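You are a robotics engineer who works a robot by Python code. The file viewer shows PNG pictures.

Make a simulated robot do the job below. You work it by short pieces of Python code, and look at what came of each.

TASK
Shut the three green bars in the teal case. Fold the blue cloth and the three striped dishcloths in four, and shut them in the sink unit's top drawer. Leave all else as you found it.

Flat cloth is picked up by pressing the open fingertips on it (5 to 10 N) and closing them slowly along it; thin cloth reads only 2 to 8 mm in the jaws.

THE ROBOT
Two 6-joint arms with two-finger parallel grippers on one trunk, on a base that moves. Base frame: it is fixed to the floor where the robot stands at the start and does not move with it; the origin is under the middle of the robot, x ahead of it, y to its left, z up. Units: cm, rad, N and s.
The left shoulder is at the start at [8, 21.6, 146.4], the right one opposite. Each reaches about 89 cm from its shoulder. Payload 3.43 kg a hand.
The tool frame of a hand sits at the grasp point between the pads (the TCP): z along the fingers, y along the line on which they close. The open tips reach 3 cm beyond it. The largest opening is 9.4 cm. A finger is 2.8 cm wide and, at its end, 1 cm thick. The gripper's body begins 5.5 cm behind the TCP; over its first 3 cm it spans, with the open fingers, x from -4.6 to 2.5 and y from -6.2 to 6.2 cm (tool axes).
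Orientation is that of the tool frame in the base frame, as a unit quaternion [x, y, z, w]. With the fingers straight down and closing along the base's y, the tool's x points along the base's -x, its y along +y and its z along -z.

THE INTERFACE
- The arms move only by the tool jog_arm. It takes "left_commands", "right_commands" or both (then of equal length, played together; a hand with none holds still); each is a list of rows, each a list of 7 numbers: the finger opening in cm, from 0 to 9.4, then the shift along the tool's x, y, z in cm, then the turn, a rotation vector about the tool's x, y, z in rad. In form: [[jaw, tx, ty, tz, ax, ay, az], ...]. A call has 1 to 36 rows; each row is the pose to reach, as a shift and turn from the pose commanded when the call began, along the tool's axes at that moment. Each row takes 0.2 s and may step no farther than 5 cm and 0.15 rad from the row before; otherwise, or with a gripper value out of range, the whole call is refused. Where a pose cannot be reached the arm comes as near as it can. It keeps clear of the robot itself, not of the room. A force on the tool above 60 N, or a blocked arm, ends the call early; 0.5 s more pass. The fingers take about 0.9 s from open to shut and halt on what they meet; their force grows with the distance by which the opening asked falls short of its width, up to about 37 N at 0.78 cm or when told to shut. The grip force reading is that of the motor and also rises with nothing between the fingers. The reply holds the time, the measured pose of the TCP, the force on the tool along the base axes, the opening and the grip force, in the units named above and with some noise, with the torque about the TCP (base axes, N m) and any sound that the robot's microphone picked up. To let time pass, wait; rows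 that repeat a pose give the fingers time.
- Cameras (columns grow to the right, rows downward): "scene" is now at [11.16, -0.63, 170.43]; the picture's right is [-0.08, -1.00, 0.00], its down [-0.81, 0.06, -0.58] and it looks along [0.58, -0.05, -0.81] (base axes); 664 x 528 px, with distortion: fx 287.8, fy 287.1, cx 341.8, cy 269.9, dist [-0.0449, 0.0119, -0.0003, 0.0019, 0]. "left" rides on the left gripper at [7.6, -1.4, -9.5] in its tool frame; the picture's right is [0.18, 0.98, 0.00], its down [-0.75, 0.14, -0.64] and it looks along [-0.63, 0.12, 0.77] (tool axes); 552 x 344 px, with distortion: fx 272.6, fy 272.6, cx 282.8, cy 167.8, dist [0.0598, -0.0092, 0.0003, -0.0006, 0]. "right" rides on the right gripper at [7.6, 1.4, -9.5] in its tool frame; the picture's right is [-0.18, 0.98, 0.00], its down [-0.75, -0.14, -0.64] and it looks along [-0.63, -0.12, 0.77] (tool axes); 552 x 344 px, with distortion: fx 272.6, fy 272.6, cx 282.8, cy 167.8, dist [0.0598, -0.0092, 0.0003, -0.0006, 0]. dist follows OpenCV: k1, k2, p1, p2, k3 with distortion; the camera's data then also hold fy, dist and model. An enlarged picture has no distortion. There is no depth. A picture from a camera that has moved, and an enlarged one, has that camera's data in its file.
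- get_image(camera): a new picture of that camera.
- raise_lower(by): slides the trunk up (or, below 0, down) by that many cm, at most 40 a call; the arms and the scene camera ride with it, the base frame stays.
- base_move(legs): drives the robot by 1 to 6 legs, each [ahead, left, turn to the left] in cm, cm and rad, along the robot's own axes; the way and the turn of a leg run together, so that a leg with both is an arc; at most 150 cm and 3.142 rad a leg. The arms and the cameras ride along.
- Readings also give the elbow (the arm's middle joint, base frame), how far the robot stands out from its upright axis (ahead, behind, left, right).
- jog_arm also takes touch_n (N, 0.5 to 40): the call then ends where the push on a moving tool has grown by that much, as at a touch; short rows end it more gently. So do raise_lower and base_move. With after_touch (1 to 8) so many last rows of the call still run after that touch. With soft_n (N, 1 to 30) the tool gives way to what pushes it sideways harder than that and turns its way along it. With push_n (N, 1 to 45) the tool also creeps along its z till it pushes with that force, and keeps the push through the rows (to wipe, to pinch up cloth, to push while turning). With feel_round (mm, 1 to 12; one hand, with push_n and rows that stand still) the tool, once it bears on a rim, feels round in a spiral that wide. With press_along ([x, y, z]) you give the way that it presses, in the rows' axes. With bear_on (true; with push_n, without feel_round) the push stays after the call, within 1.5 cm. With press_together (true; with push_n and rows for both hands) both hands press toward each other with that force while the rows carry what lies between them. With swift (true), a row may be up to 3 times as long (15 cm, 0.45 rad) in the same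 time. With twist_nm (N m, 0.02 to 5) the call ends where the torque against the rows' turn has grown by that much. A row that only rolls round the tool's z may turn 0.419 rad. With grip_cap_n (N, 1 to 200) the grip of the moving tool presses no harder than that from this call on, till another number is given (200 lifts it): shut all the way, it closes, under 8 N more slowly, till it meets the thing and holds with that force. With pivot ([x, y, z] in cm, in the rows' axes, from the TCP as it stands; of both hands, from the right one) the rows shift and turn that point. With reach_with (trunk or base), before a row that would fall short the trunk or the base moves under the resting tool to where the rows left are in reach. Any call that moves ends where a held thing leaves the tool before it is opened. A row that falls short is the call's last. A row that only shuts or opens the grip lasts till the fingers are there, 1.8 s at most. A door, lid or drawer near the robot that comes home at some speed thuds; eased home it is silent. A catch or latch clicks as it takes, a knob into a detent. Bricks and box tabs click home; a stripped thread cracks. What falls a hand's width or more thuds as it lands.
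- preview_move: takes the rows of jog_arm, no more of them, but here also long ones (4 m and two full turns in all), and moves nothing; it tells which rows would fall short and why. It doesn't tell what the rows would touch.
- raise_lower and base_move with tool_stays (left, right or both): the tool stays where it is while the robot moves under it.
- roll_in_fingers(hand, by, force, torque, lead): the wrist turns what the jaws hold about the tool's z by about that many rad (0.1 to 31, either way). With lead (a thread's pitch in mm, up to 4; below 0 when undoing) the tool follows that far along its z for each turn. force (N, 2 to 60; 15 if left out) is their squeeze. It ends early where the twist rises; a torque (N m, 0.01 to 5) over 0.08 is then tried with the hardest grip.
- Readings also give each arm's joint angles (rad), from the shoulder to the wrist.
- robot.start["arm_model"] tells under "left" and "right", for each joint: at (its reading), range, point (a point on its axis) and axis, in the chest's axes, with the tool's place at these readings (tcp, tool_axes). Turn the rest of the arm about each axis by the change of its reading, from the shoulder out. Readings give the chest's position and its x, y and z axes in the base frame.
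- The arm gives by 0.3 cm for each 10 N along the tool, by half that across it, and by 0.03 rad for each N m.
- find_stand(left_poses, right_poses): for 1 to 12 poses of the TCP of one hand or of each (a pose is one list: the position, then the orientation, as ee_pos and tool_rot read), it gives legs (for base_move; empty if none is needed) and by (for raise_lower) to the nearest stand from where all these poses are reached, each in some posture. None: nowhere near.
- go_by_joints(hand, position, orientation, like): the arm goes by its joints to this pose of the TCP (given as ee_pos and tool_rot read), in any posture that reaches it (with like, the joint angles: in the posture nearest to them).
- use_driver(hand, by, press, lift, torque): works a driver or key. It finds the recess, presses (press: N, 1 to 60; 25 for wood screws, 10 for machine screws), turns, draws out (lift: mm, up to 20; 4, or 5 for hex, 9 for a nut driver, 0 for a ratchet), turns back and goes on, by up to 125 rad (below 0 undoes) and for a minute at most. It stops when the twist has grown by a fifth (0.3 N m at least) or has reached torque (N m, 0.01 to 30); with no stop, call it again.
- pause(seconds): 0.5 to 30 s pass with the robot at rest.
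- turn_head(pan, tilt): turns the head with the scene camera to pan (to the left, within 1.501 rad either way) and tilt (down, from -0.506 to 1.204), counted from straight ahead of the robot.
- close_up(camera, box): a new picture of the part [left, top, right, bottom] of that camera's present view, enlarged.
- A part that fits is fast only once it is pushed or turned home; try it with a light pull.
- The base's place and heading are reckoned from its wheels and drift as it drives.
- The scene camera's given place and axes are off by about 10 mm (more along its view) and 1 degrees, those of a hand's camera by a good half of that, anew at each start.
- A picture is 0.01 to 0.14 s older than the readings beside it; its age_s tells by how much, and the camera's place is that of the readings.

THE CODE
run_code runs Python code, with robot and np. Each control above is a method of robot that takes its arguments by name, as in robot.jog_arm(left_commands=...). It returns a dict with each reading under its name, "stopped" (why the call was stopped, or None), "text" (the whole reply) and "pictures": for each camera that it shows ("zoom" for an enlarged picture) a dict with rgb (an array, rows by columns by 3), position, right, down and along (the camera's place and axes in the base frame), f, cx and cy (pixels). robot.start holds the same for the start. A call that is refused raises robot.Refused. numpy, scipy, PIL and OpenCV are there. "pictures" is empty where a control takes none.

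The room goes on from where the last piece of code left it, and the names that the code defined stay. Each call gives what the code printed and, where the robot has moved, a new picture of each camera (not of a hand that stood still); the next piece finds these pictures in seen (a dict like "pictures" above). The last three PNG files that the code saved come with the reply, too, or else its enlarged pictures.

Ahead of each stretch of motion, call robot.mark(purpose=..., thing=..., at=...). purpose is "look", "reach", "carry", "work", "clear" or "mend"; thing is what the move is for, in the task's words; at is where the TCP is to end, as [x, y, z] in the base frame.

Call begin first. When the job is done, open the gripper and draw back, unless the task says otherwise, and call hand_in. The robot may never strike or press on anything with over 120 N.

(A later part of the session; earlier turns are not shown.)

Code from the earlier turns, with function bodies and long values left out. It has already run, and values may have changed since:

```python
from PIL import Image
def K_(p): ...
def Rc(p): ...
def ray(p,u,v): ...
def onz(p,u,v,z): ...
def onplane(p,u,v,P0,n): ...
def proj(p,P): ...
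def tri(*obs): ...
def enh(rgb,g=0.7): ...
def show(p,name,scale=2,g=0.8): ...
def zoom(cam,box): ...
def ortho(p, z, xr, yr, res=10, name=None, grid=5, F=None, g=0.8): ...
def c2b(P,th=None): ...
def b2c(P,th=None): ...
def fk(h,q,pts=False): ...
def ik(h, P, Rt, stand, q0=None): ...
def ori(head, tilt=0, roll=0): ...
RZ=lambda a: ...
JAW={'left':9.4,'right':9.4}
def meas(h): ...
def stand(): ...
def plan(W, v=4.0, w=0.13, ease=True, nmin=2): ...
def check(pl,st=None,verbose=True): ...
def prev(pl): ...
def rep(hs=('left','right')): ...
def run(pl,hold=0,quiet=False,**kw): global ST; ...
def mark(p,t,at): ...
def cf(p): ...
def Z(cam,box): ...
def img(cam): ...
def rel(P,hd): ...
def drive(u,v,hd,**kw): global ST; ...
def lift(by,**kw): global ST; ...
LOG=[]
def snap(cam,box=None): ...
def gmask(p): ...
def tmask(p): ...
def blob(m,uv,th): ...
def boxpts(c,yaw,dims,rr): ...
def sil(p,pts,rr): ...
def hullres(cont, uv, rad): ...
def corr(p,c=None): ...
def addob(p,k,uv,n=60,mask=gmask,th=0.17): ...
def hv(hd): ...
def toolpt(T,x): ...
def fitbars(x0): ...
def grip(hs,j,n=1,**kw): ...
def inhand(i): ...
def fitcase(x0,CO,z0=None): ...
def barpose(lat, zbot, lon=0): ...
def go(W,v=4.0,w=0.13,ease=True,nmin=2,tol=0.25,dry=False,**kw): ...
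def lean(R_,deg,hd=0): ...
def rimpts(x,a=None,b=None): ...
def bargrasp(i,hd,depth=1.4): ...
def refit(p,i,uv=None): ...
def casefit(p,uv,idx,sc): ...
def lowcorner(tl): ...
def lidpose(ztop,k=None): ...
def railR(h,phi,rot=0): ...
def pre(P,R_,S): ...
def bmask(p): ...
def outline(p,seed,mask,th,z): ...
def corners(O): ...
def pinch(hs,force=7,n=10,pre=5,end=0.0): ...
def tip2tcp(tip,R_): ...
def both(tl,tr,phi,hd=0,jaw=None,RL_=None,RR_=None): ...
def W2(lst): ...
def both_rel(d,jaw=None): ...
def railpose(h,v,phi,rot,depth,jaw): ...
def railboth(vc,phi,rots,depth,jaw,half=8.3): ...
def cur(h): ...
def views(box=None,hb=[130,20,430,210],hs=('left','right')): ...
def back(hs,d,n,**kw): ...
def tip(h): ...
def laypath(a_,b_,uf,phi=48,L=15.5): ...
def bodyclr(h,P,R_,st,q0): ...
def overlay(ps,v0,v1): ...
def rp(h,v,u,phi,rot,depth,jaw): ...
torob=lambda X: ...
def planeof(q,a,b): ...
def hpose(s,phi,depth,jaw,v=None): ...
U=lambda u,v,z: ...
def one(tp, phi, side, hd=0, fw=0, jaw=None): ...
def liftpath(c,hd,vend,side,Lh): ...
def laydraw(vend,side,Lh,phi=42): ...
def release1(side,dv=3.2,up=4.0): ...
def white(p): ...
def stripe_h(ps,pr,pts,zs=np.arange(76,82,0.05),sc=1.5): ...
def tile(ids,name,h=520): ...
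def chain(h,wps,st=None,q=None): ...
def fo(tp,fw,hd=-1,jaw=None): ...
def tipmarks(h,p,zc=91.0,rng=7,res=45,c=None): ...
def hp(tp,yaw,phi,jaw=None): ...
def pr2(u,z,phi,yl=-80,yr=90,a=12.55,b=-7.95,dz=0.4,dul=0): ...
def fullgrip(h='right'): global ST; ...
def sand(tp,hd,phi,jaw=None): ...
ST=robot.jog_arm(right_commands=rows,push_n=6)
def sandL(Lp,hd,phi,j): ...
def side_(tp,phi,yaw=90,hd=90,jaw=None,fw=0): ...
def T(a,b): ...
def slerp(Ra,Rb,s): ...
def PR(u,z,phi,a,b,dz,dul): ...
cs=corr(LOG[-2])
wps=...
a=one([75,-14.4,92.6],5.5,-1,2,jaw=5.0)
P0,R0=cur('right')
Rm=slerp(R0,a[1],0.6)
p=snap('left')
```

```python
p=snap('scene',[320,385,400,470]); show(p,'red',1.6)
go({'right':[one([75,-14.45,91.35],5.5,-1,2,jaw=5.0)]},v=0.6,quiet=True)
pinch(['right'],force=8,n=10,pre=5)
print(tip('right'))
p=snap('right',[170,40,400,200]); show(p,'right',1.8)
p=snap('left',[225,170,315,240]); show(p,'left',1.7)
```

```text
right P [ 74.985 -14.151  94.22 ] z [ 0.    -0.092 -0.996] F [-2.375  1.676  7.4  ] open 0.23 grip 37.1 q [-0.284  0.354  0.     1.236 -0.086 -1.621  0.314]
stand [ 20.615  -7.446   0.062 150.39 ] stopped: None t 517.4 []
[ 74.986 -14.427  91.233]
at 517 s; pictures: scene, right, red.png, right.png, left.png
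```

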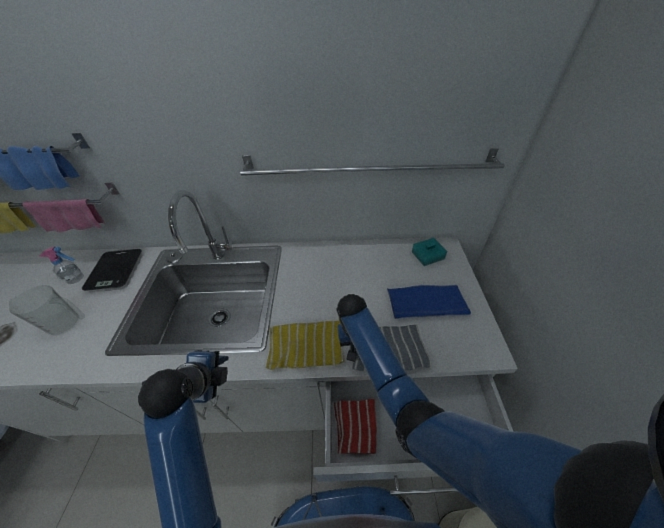

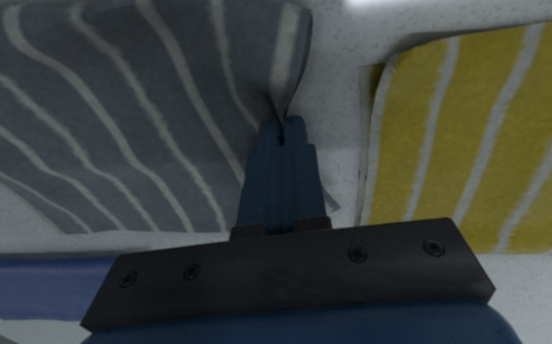

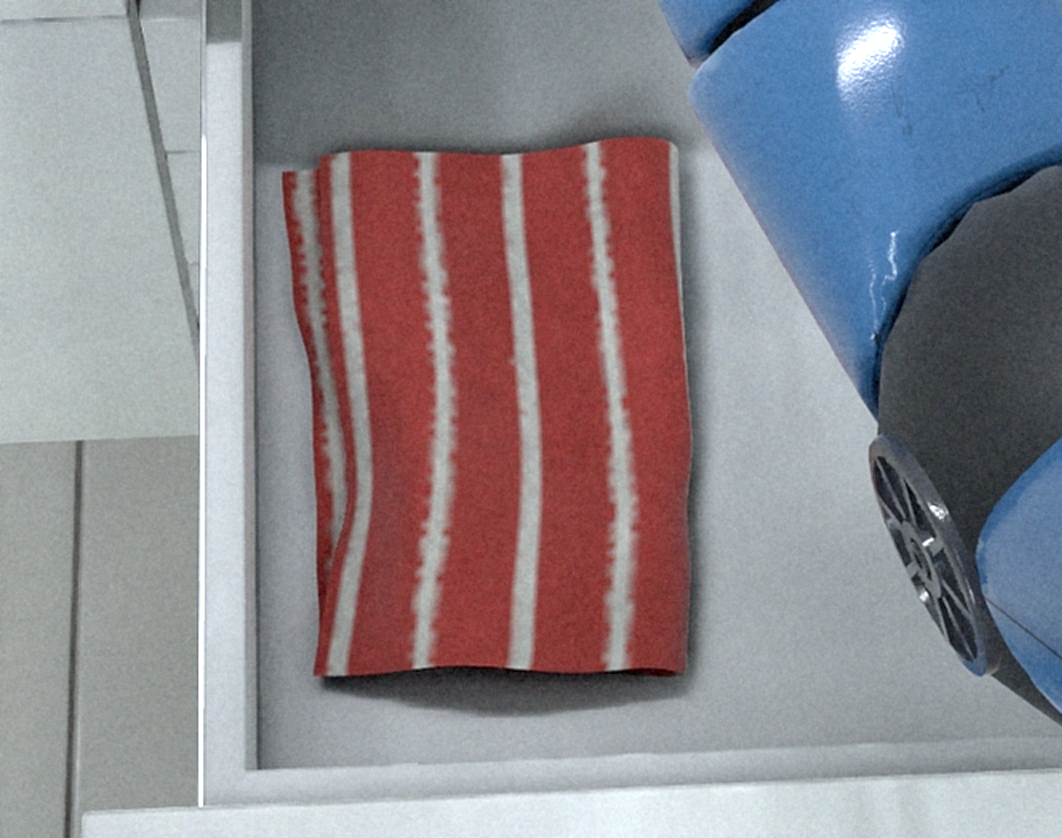

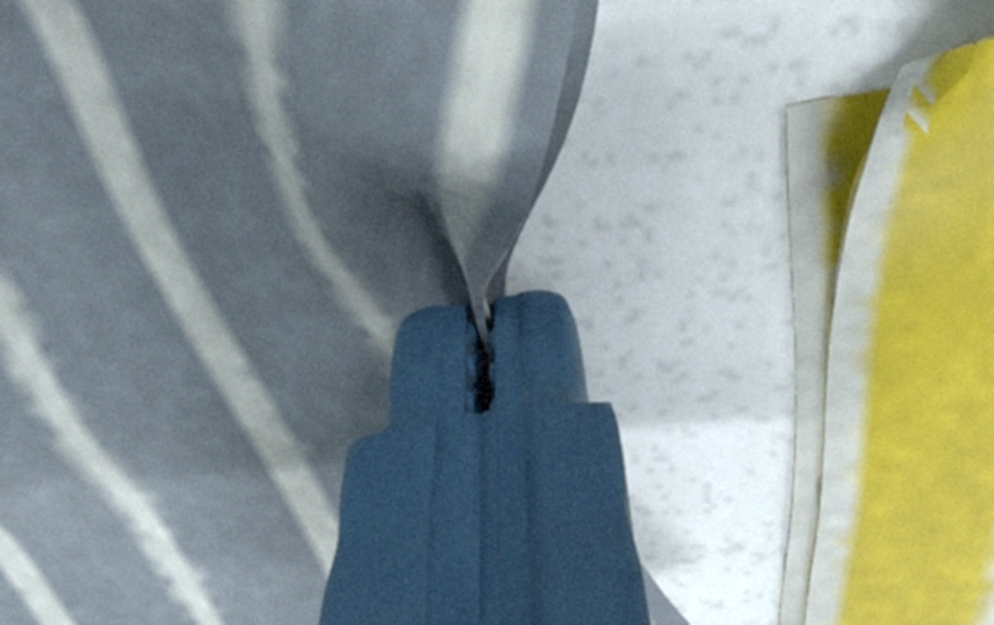

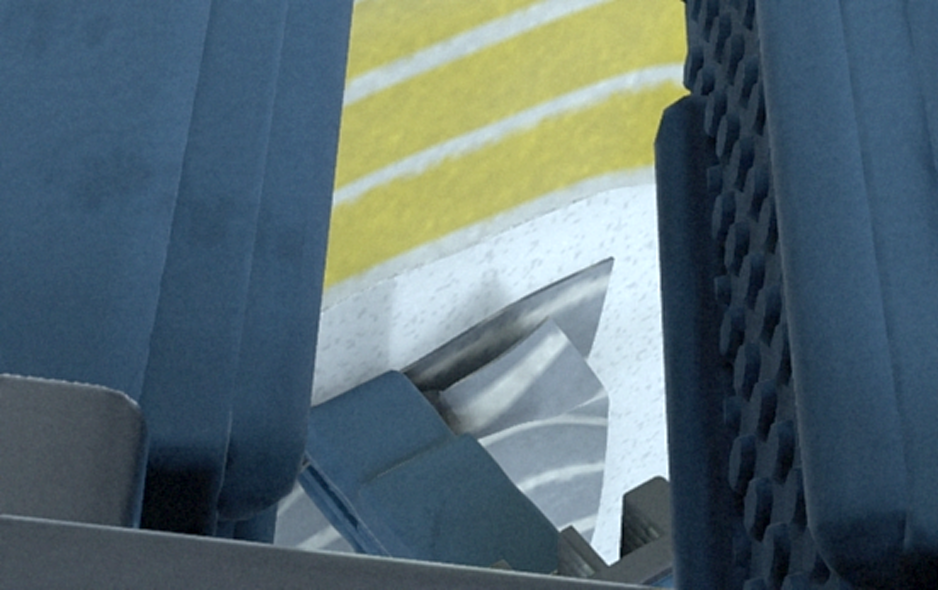

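```python
mark('carry','grey striped dishcloth',[75,-14.8,96.7])
go({'right':[one([75,-15.2,93.7],7,-1,2)]},v=1.0)
p=snap('right',[170,0,400,200]); show(p,'right',1.8)
p=snap('left',[225,170,315,240]); show(p,'left',1.7)
p=snap('scene',[330,315,400,385]); show(p,'a',1.5)
```

```text
right P [ 74.896 -14.866  96.29 ] z [ 0.007 -0.122 -0.992] F [-1.962  0.4    0.7  ] open 0.23 grip 36.8 q [-0.284  0.34   0.     1.321 -0.119 -1.695  0.298]
stand [ 20.692  -7.468   0.062 150.39 ] stopped: None t 518.5 []
at 518 s; pictures: scene, right, right.png, left.png, a.png
```

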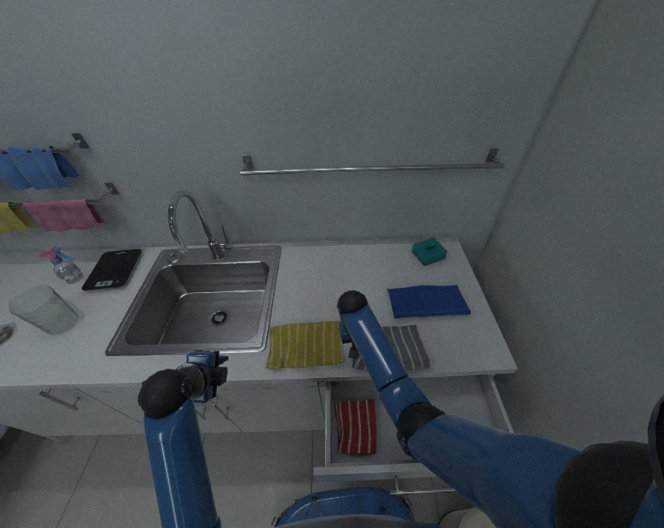

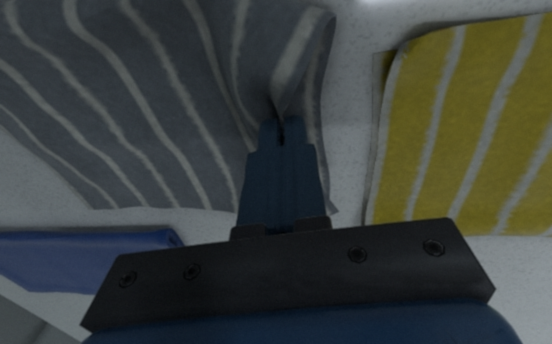

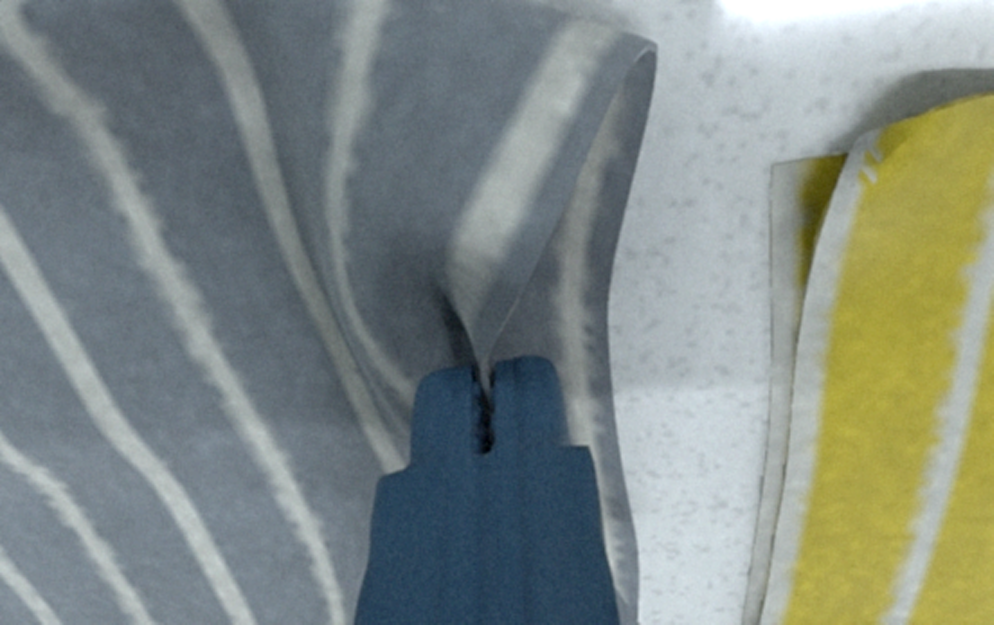

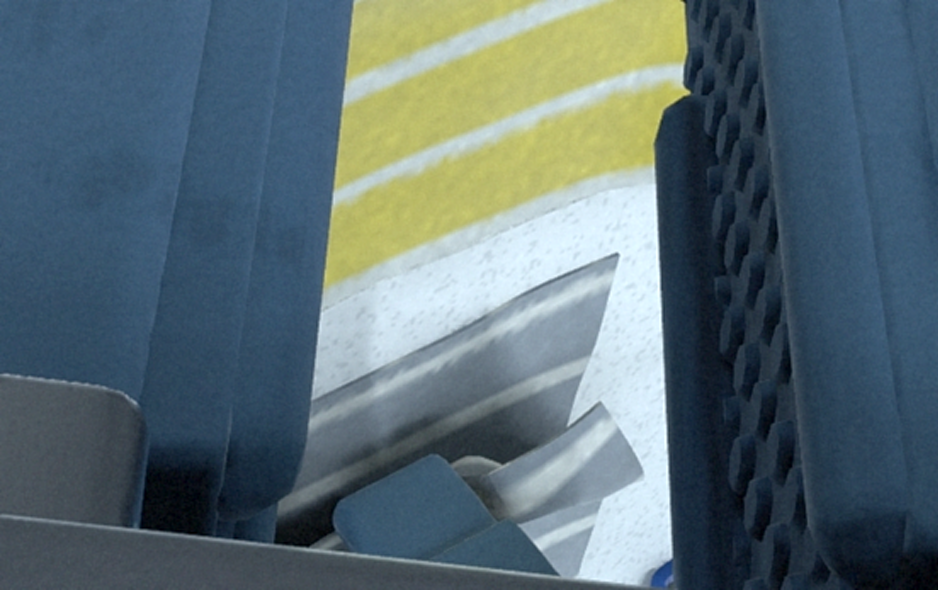

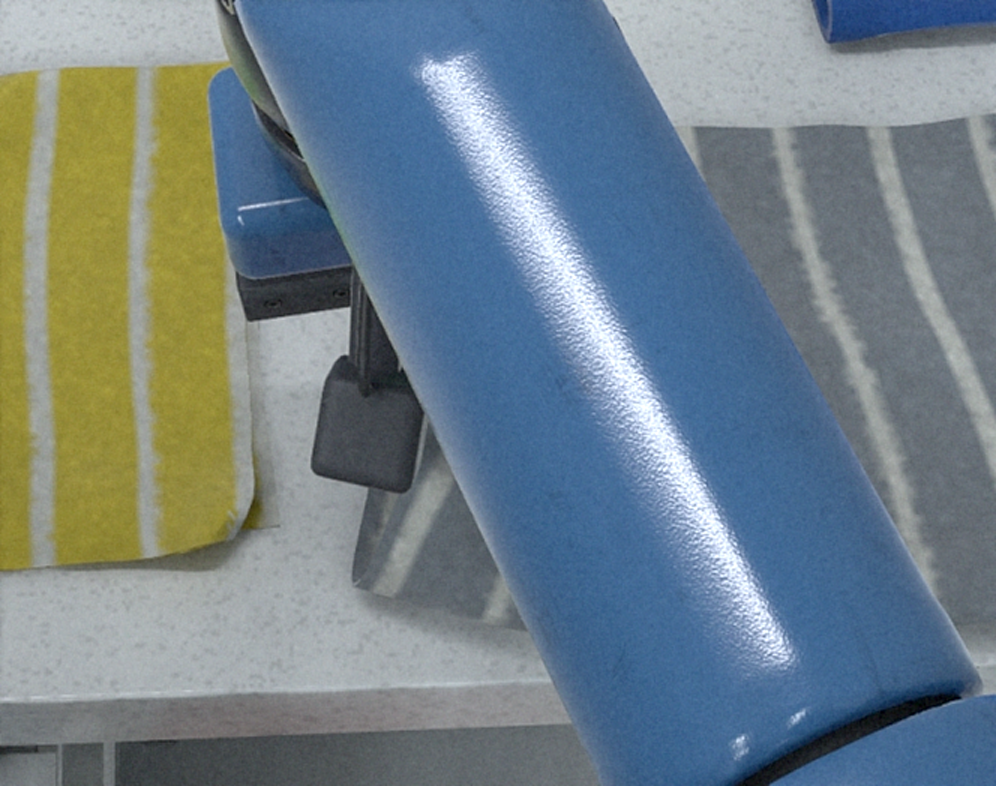

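```python
p=corr(LOG[-3])
for x,y in [(655,50),(628,170),(610,300),(613,430),(635,560),(638,620)]: print(np.round(onz(p,x/1.8,y/1.8,91.0),2))
print(tip('right'))
pl_=corr(LOG[-2])
for x,y in [(618,253),(470,322),(315,400)]: print(np.round(onz(pl_,x/1.7,y/1.7,91.0),2))
```

```text
[ 69.49 -12.25  91.  ]
[ 71.29 -12.74  91.  ]
[ 73.66 -13.16  91.  ]
[ 76.63 -13.25  91.  ]
[ 80.41 -12.91  91.  ]
[ 82.5 -12.9  91. ]
[ 74.917 -15.233  93.313]
[ 83.15 -12.89  91.  ]
[ 78.77 -12.9   91.  ]
[ 74.54 -13.12  91.  ]
at 518 s; pictures: none, as the robot has not moved
```

```python
def padL(u,v,z,phi,j,hd=0):
    R_=one([0,0,0],phi,-1,hd)[1]; tp=np.array([u,v,z])-R_[:,1]*j/2; return (tip2tcp(tp,R_),R_,j)
mark('mend','grey striped dishcloth',[75,-16.3,94.3])
a=padL(75,-14.4,91.25,7,0.2); 
go({'right':[(a[0],a[1],0.0)]},v=1.0,quiet=True)
lst=[padL(75,-14.4,91.25,7,1.4),padL(75,-14.4,91.25,7,2.8),padL(75,-14.4,91.25,5,4.2),padL(75,-14.4,91.22,2,4.2)]
go({'right':lst},v=0.4,w=0.05,ease=False)
p=snap('right',[170,0,400,200]); show(p,'right',1.8)
p=snap('left',[225,170,315,240]); show(p,'left',1.7)
```

```text
right P [ 74.993 -16.357  94.31 ] z [-0.003 -0.036 -0.999] F [-0.922  1.253  1.2  ] open 4.19 grip 0.7 q [-0.216  0.321  0.     1.292 -0.033 -1.625  0.276]
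stand [ 20.71   -7.481   0.062 150.39 ] stopped: None t 521.3 []
at 521 s; pictures: scene, right, right.png, left.png
```

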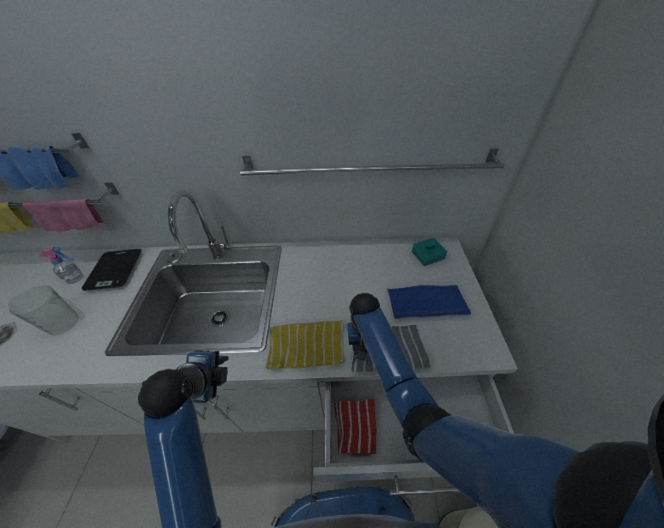

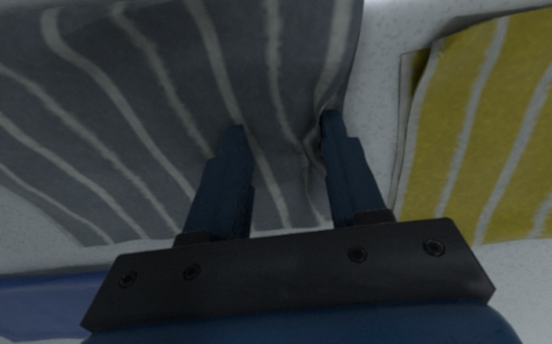

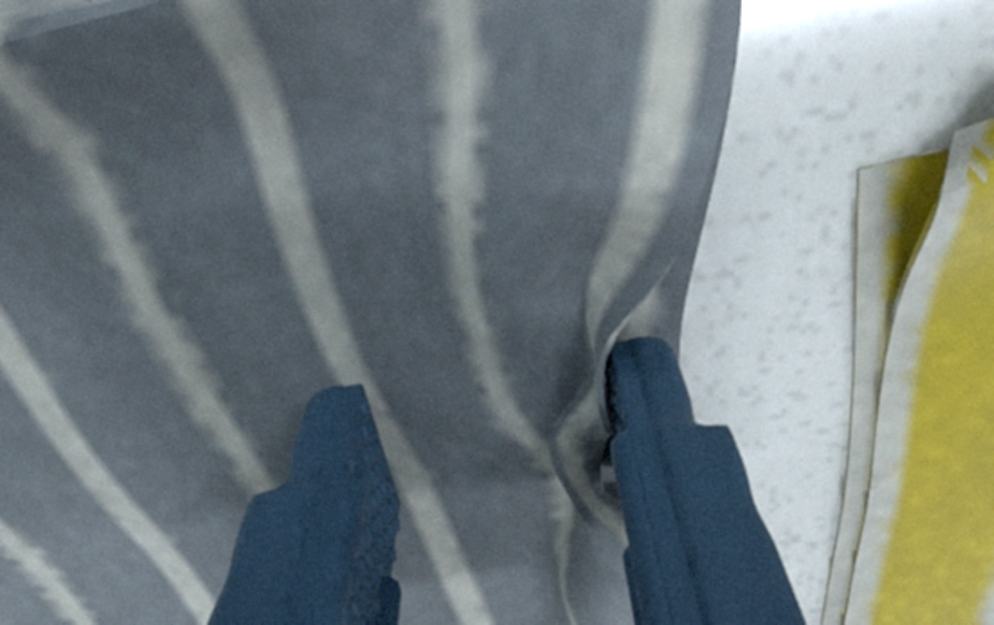

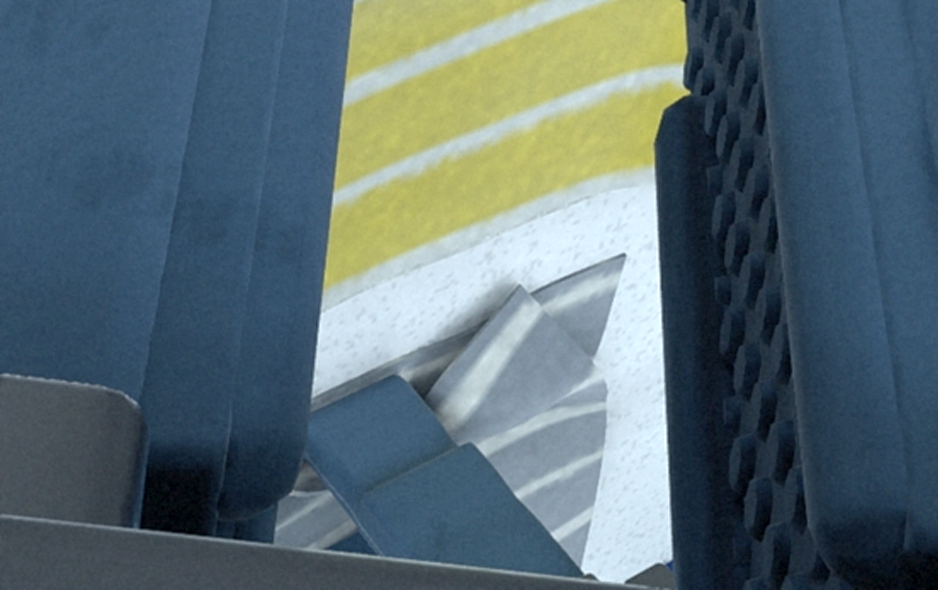

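```python
pinch(['right'],force=8,n=10,pre=4)
print(tip('right'))
p=snap('right',[170,0,400,200]); show(p,'right',1.8)
p=snap('left',[225,170,315,240]); show(p,'left',1.7)
```

```text
right P [ 75.067 -16.338  94.22 ] z [-0.002 -0.032 -0.999] F [-2.474  1.691  5.9  ] open 0.37 grip 10.5 q [-0.213  0.325  0.     1.283 -0.03  -1.618  0.269]
stand [ 20.608  -7.424   0.062 150.39 ] stopped: None t 534.4 []
[ 75.06  -16.434  91.222]
at 534 s; pictures: scene, right, right.png, left.png
```

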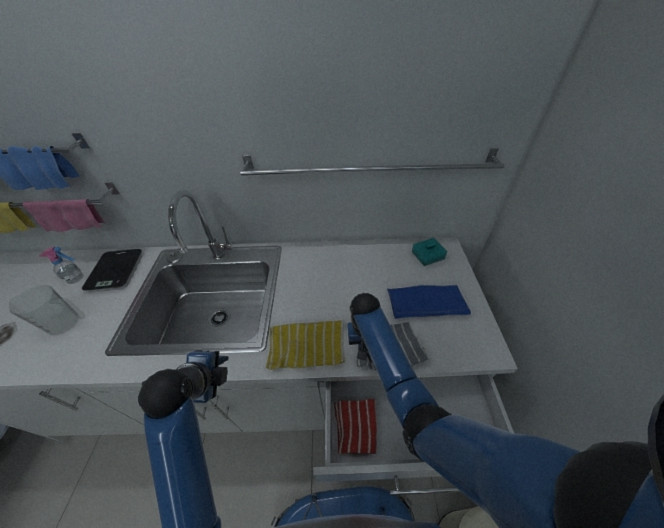

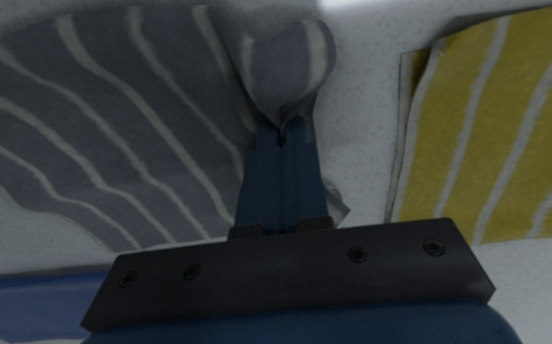

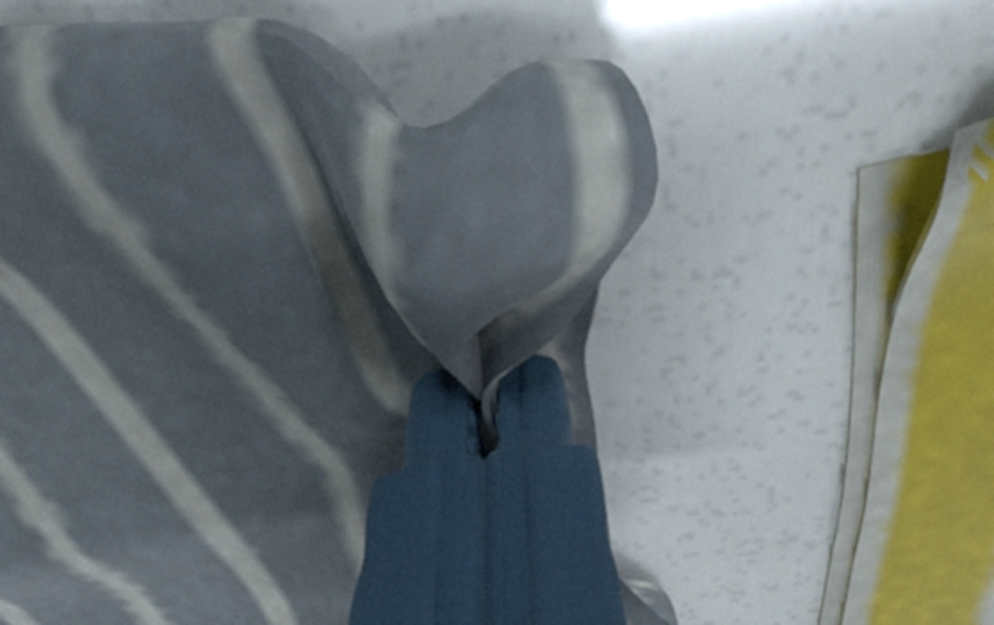

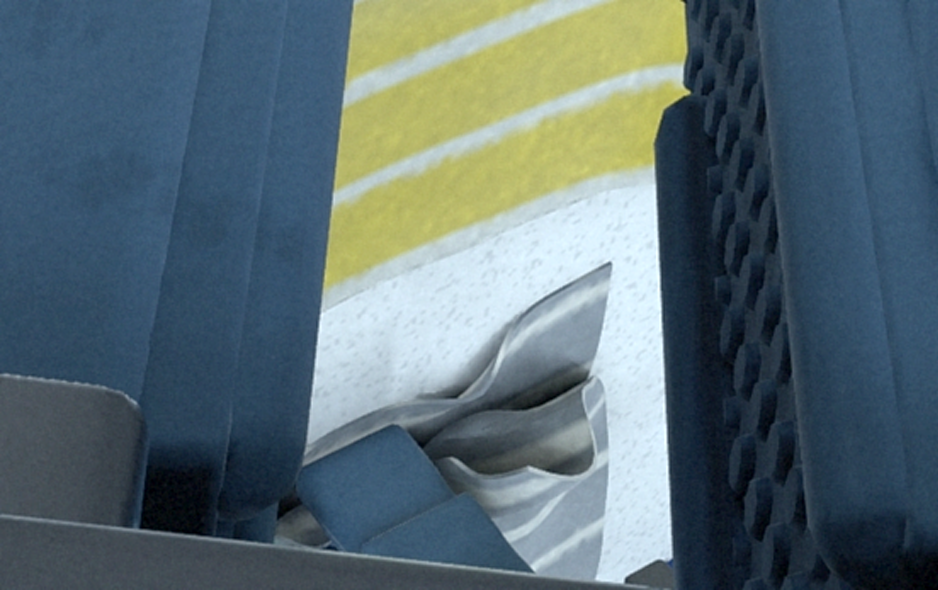

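```python
fullgrip('right')
mark('carry','grey striped dishcloth',[75,-16.8,97.5])
go({'right':[one([75,-17.3,94.6],6,-1,0)]},v=1.2)
p=snap('right',[170,0,400,200]); show(p,'right',1.8)
p=snap('left',[225,170,315,240]); show(p,'left',1.7)
```

```text
right P [ 75.117 -16.336  94.27 ] z [-0.002 -0.032 -0.999] F [-3.101 -0.438  0.6  ] open 0.32 grip 36.7 q [-0.215  0.325  0.     1.286 -0.03  -1.621  0.269]
stand [ 20.702  -7.469   0.062 150.39 ] stopped: None t 536.9 []
right P [ 74.881 -17.028  97.19 ] z [-0.    -0.106 -0.994] F [-0.305  0.653  0.2  ] open 0.32 grip 37.5 q [-0.234  0.321  0.     1.381 -0.103 -1.731  0.283]
stand [ 20.713  -7.461   0.062 150.39 ] stopped: None t 538.0 []
at 538 s; pictures: scene, right, right.png, left.png
```

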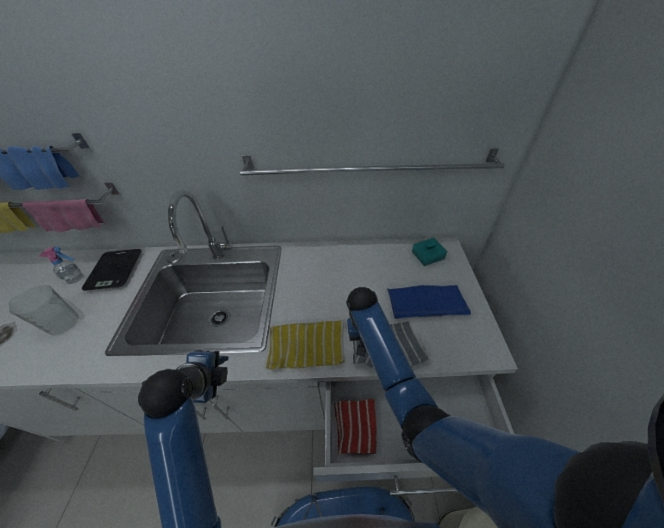

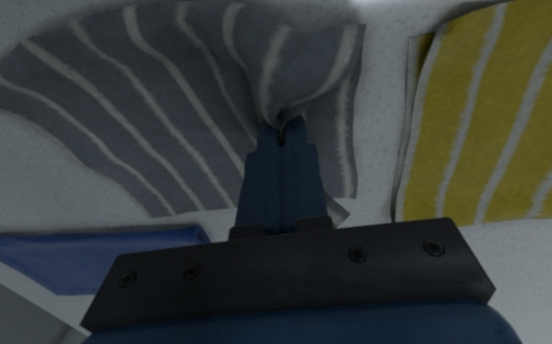

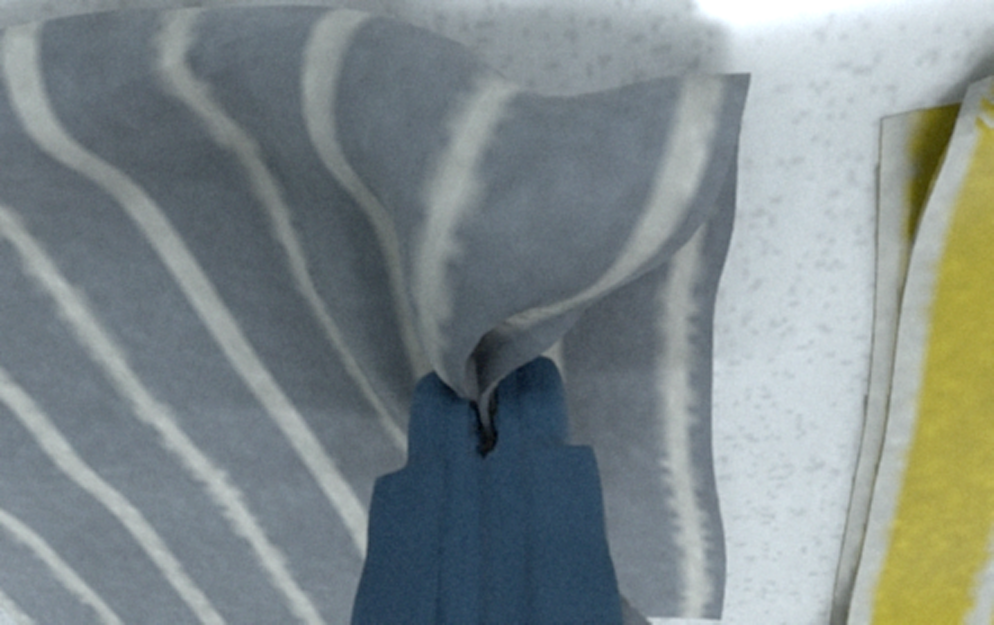

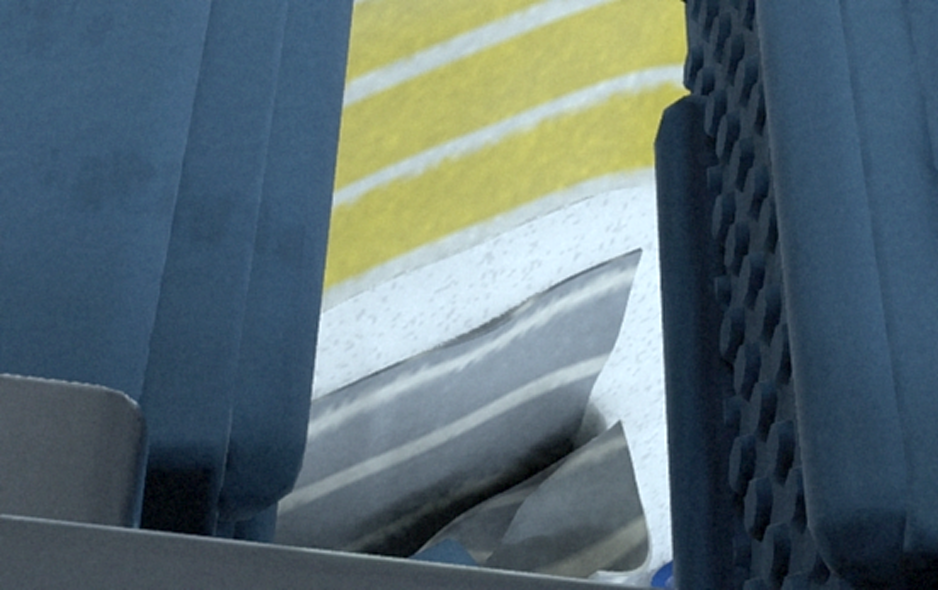

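```python
p=snap('scene',[330,300,450,390]); show(p,'a',1.5)
p=snap('right'); im=ortho(corr(p),91.1,(64,88),(-40,-8),res=32,name='right',grid=2)
print(ST['text'][:600])
```

```text
time_s: 538.0
left_ee_pos: [58.04, 29.08, 112.44]
left_tool_rot: [0.652, 0.696, 0.237, 0.187]
left_contact_force: [1.0, 0.2, 1.3]
left_ft_torque: [0.14, 0.37, 0.07]
left_opening: 2.39
left_finger_force: 0.0
left_joint angles: [0.176, -0.241, 0.0, 2.412, 0.136, -1.569, -1.854]
left_elbow: [20.1, 16.6, 114.3]
right_ee_pos: [76.59, -5.57, 97.19]
right_tool_rot: [-0.074, 0.996, -0.053, 0.004]
right_contact_force: [-0.4, 0.6, 0.2]
right_ft_torque: [0.0, 0.06, -0.07]
right_opening: 0.32
right_finger_force: 37.5
right_joint angles: [-0.234, 0.321, 0.0, 1.381, -0.103, -1.731, 0.283]
right_elbow: [47.4
at 538 s; pictures: a.png, right.png
```

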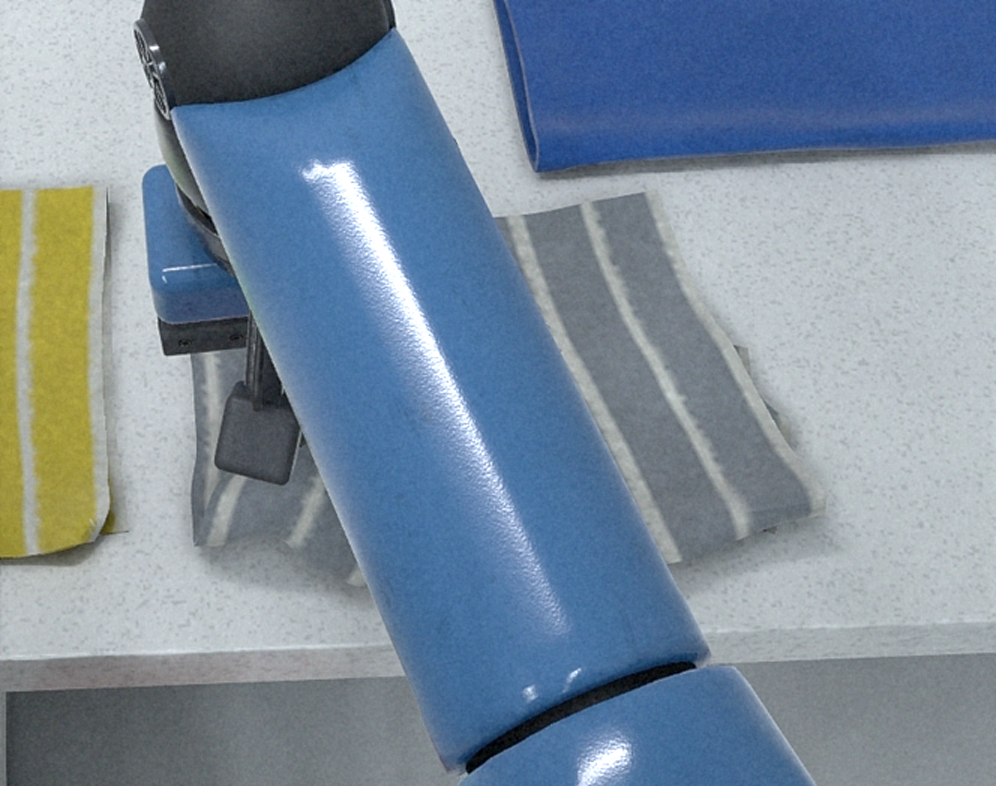

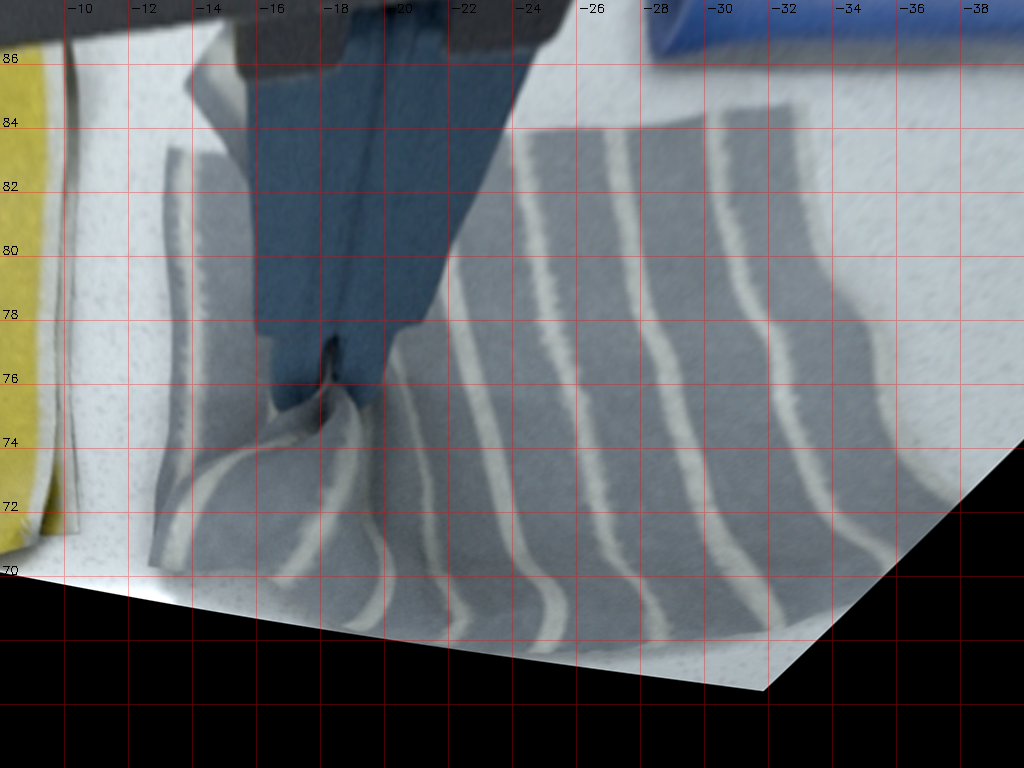

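```python
mark('mend','grey striped dishcloth',[79.5,-18.2,95.4])
go({'right':[one([77.8,-17.9,94.2],6,-1,-3),one([79.5,-18.5,92.4],6,-1,-6)]},v=1.5,quiet=True)
P,R_=cur('right')
mark('clear','grey striped dishcloth',P+[0,4,6])
go({'right':[(P+[0,0,0.3],None,2.4)]},nmin=3,ease=False,quiet=True)
a=one([78.5,-11.5,99],2,1,0,jaw=5.0)
go({'right':[(P+[0,2.8,1.2],None,2.8),(P+[0,4.6,3.5],None,3.6),a]},v=1.8)
p=snap('right'); show(p,'right',1.8)
p=snap('scene',[250,280,450,390]); show(p,'a',1.8)
p=snap('left',[205,130,335,240]); show(p,'left',1.7)
```

```text
right P [ 78.523 -11.634 101.96 ] z [ 0.001  0.034 -0.999] F [-0.38   0.159  0.3  ] open 5.13 grip 0.0 q [-0.26   0.456  0.     1.325  0.031 -1.77   0.325]
stand [ 20.713  -7.461   0.062 150.39 ] stopped: None t 542.4 []
at 542 s; pictures: scene, right, right.png, a.png, left.png
```

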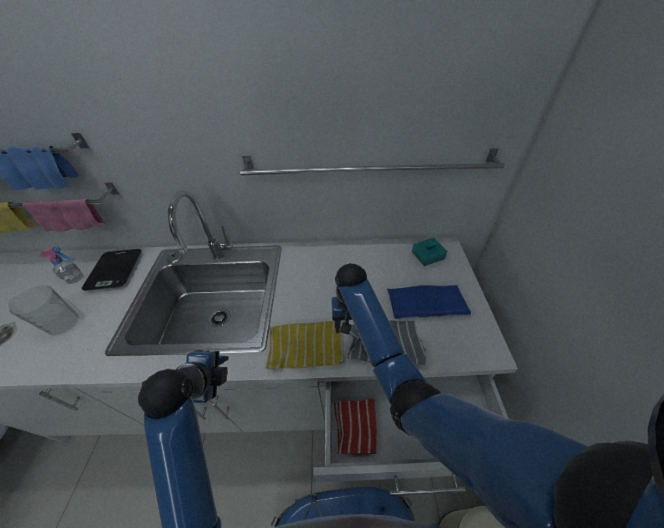

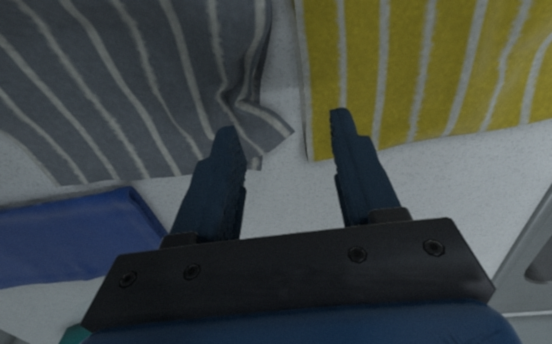

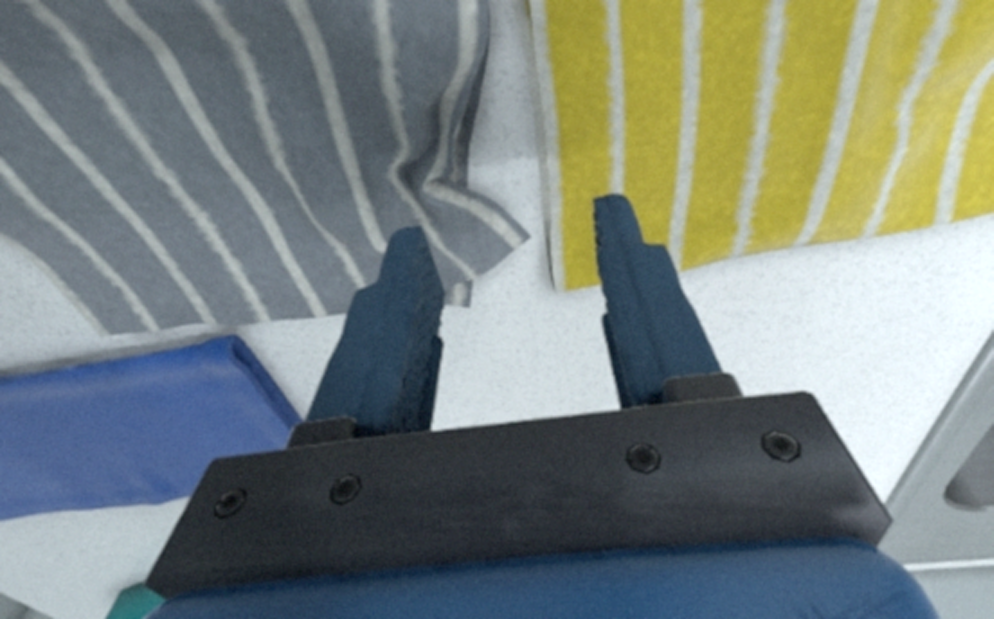

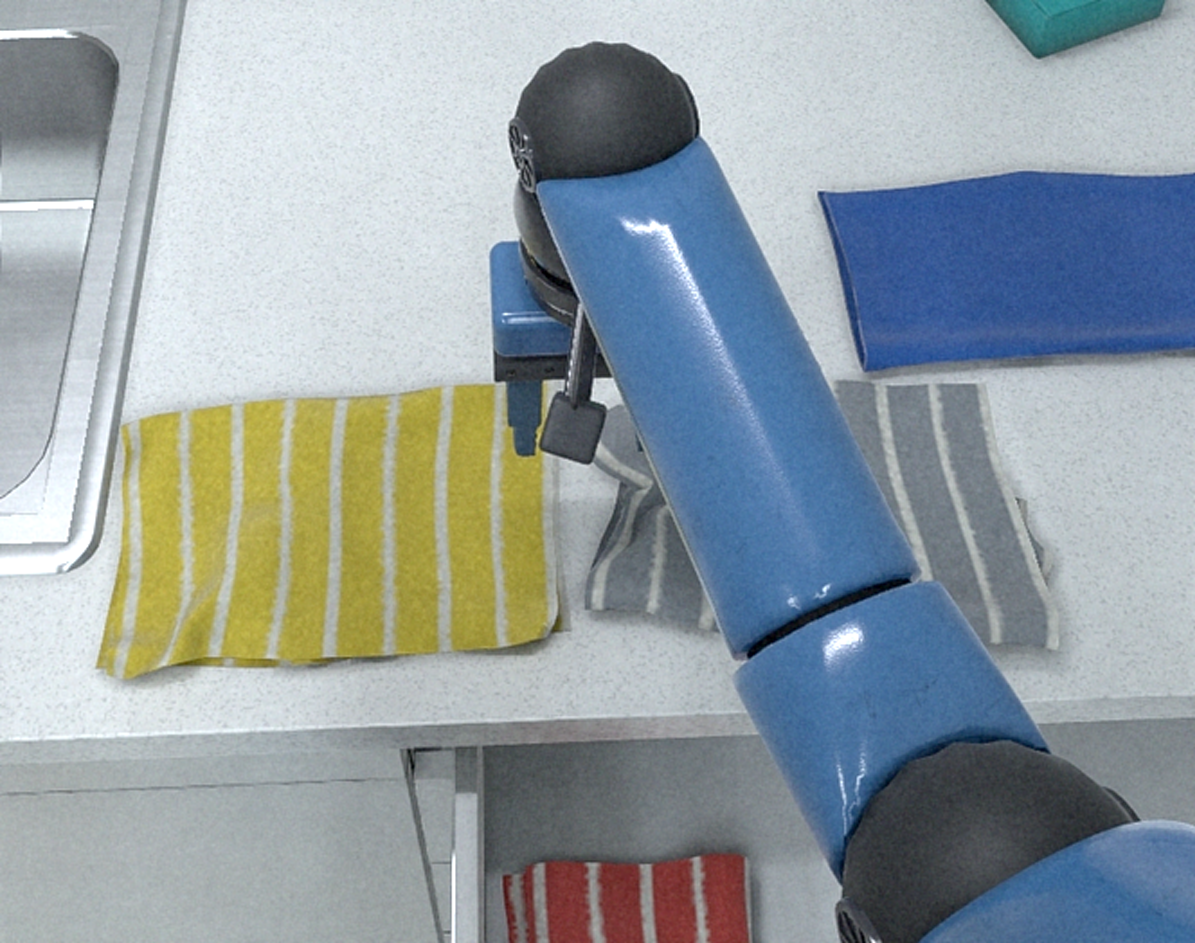

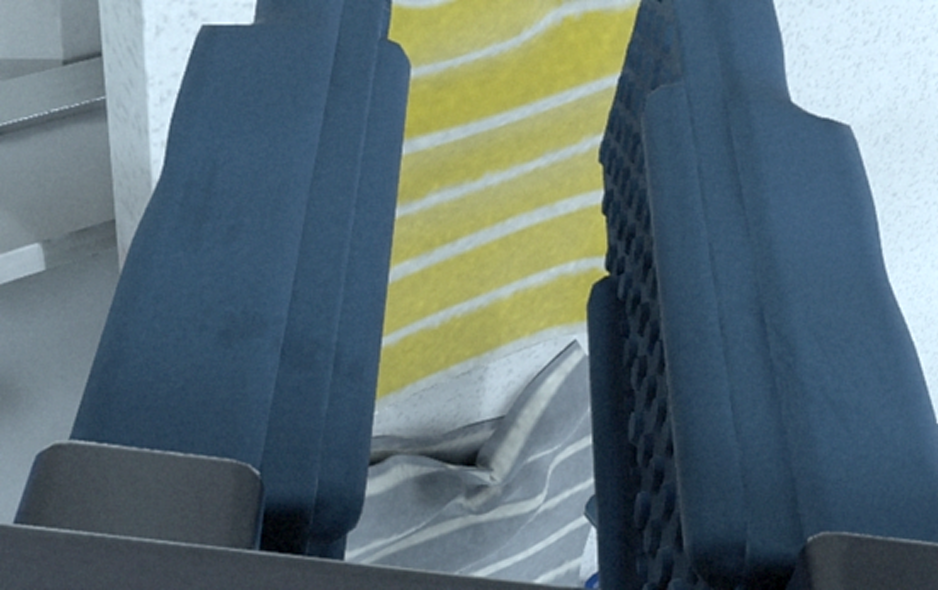

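```python
def endpose(u,v,z,phi,j,side,hd=0,fw=0):
    # v,z: the pad corner of the loaded (outer) finger; side=+1: fingers lean left, the right finger is the loaded one
    R_=one([0,0,0],phi,side,hd,fw=fw)[1]; tp=np.array([u,v,z])+side*R_[:,1]*j/2; return (tip2tcp(tp,R_),R_,j)
def pushpinch(side,force=8,pre=4,jm=1.4,step=0.35):
    P,R_=cur('right'); j0=JAW['right']; n=int((j0-jm)/step+1e-6)
    js=[j0]*pre+list(np.linspace(j0,jm,n+1)[1:])+[0,0,0]
    y=R_[:,1]*side; d=np.array([y[0],y[1],-y[2]])
    rows=[np.r_[j,((j0-j)/2*d)@R_,0,0,0] for j in js]
    return run({'right':dict(rows=np.array(rows),P=[P+j0/2*d],R=[R_])},push_n=force)
im=ortho(corr(LOG[-3]),91.2,(68,90),(-18,2),res=36,name='a',grid=2)
mark('reach','yellow striped dishcloth',[78.5,-7.1,94.3])
go({'right':[endpose(78.5,-9.3,95,2.5,4.2,1,-1),endpose(78.5,-9.1,91.9,2.5,4.2,1,-1)]},v=2.0)
p=snap('right',[170,20,400,200]); show(p,'right',1.8)
Image.fromarray(tipmarks('right',p,91.2,rng=7,res=50,c=tip('right')[:2])).save('b.png')
```

```text
right P [78.576 -7.101 94.95 ] z [-0.001  0.038 -0.999] F [-0.305  0.653  0.9  ] open 4.12 grip 0.1 q [-0.34   0.522  0.     0.997  0.035 -1.504  0.419]
stand [ 20.715  -7.451   0.062 150.39 ] stopped: None t 544.1 []
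at 544 s; pictures: scene, right, a.png, right.png, b.png
```

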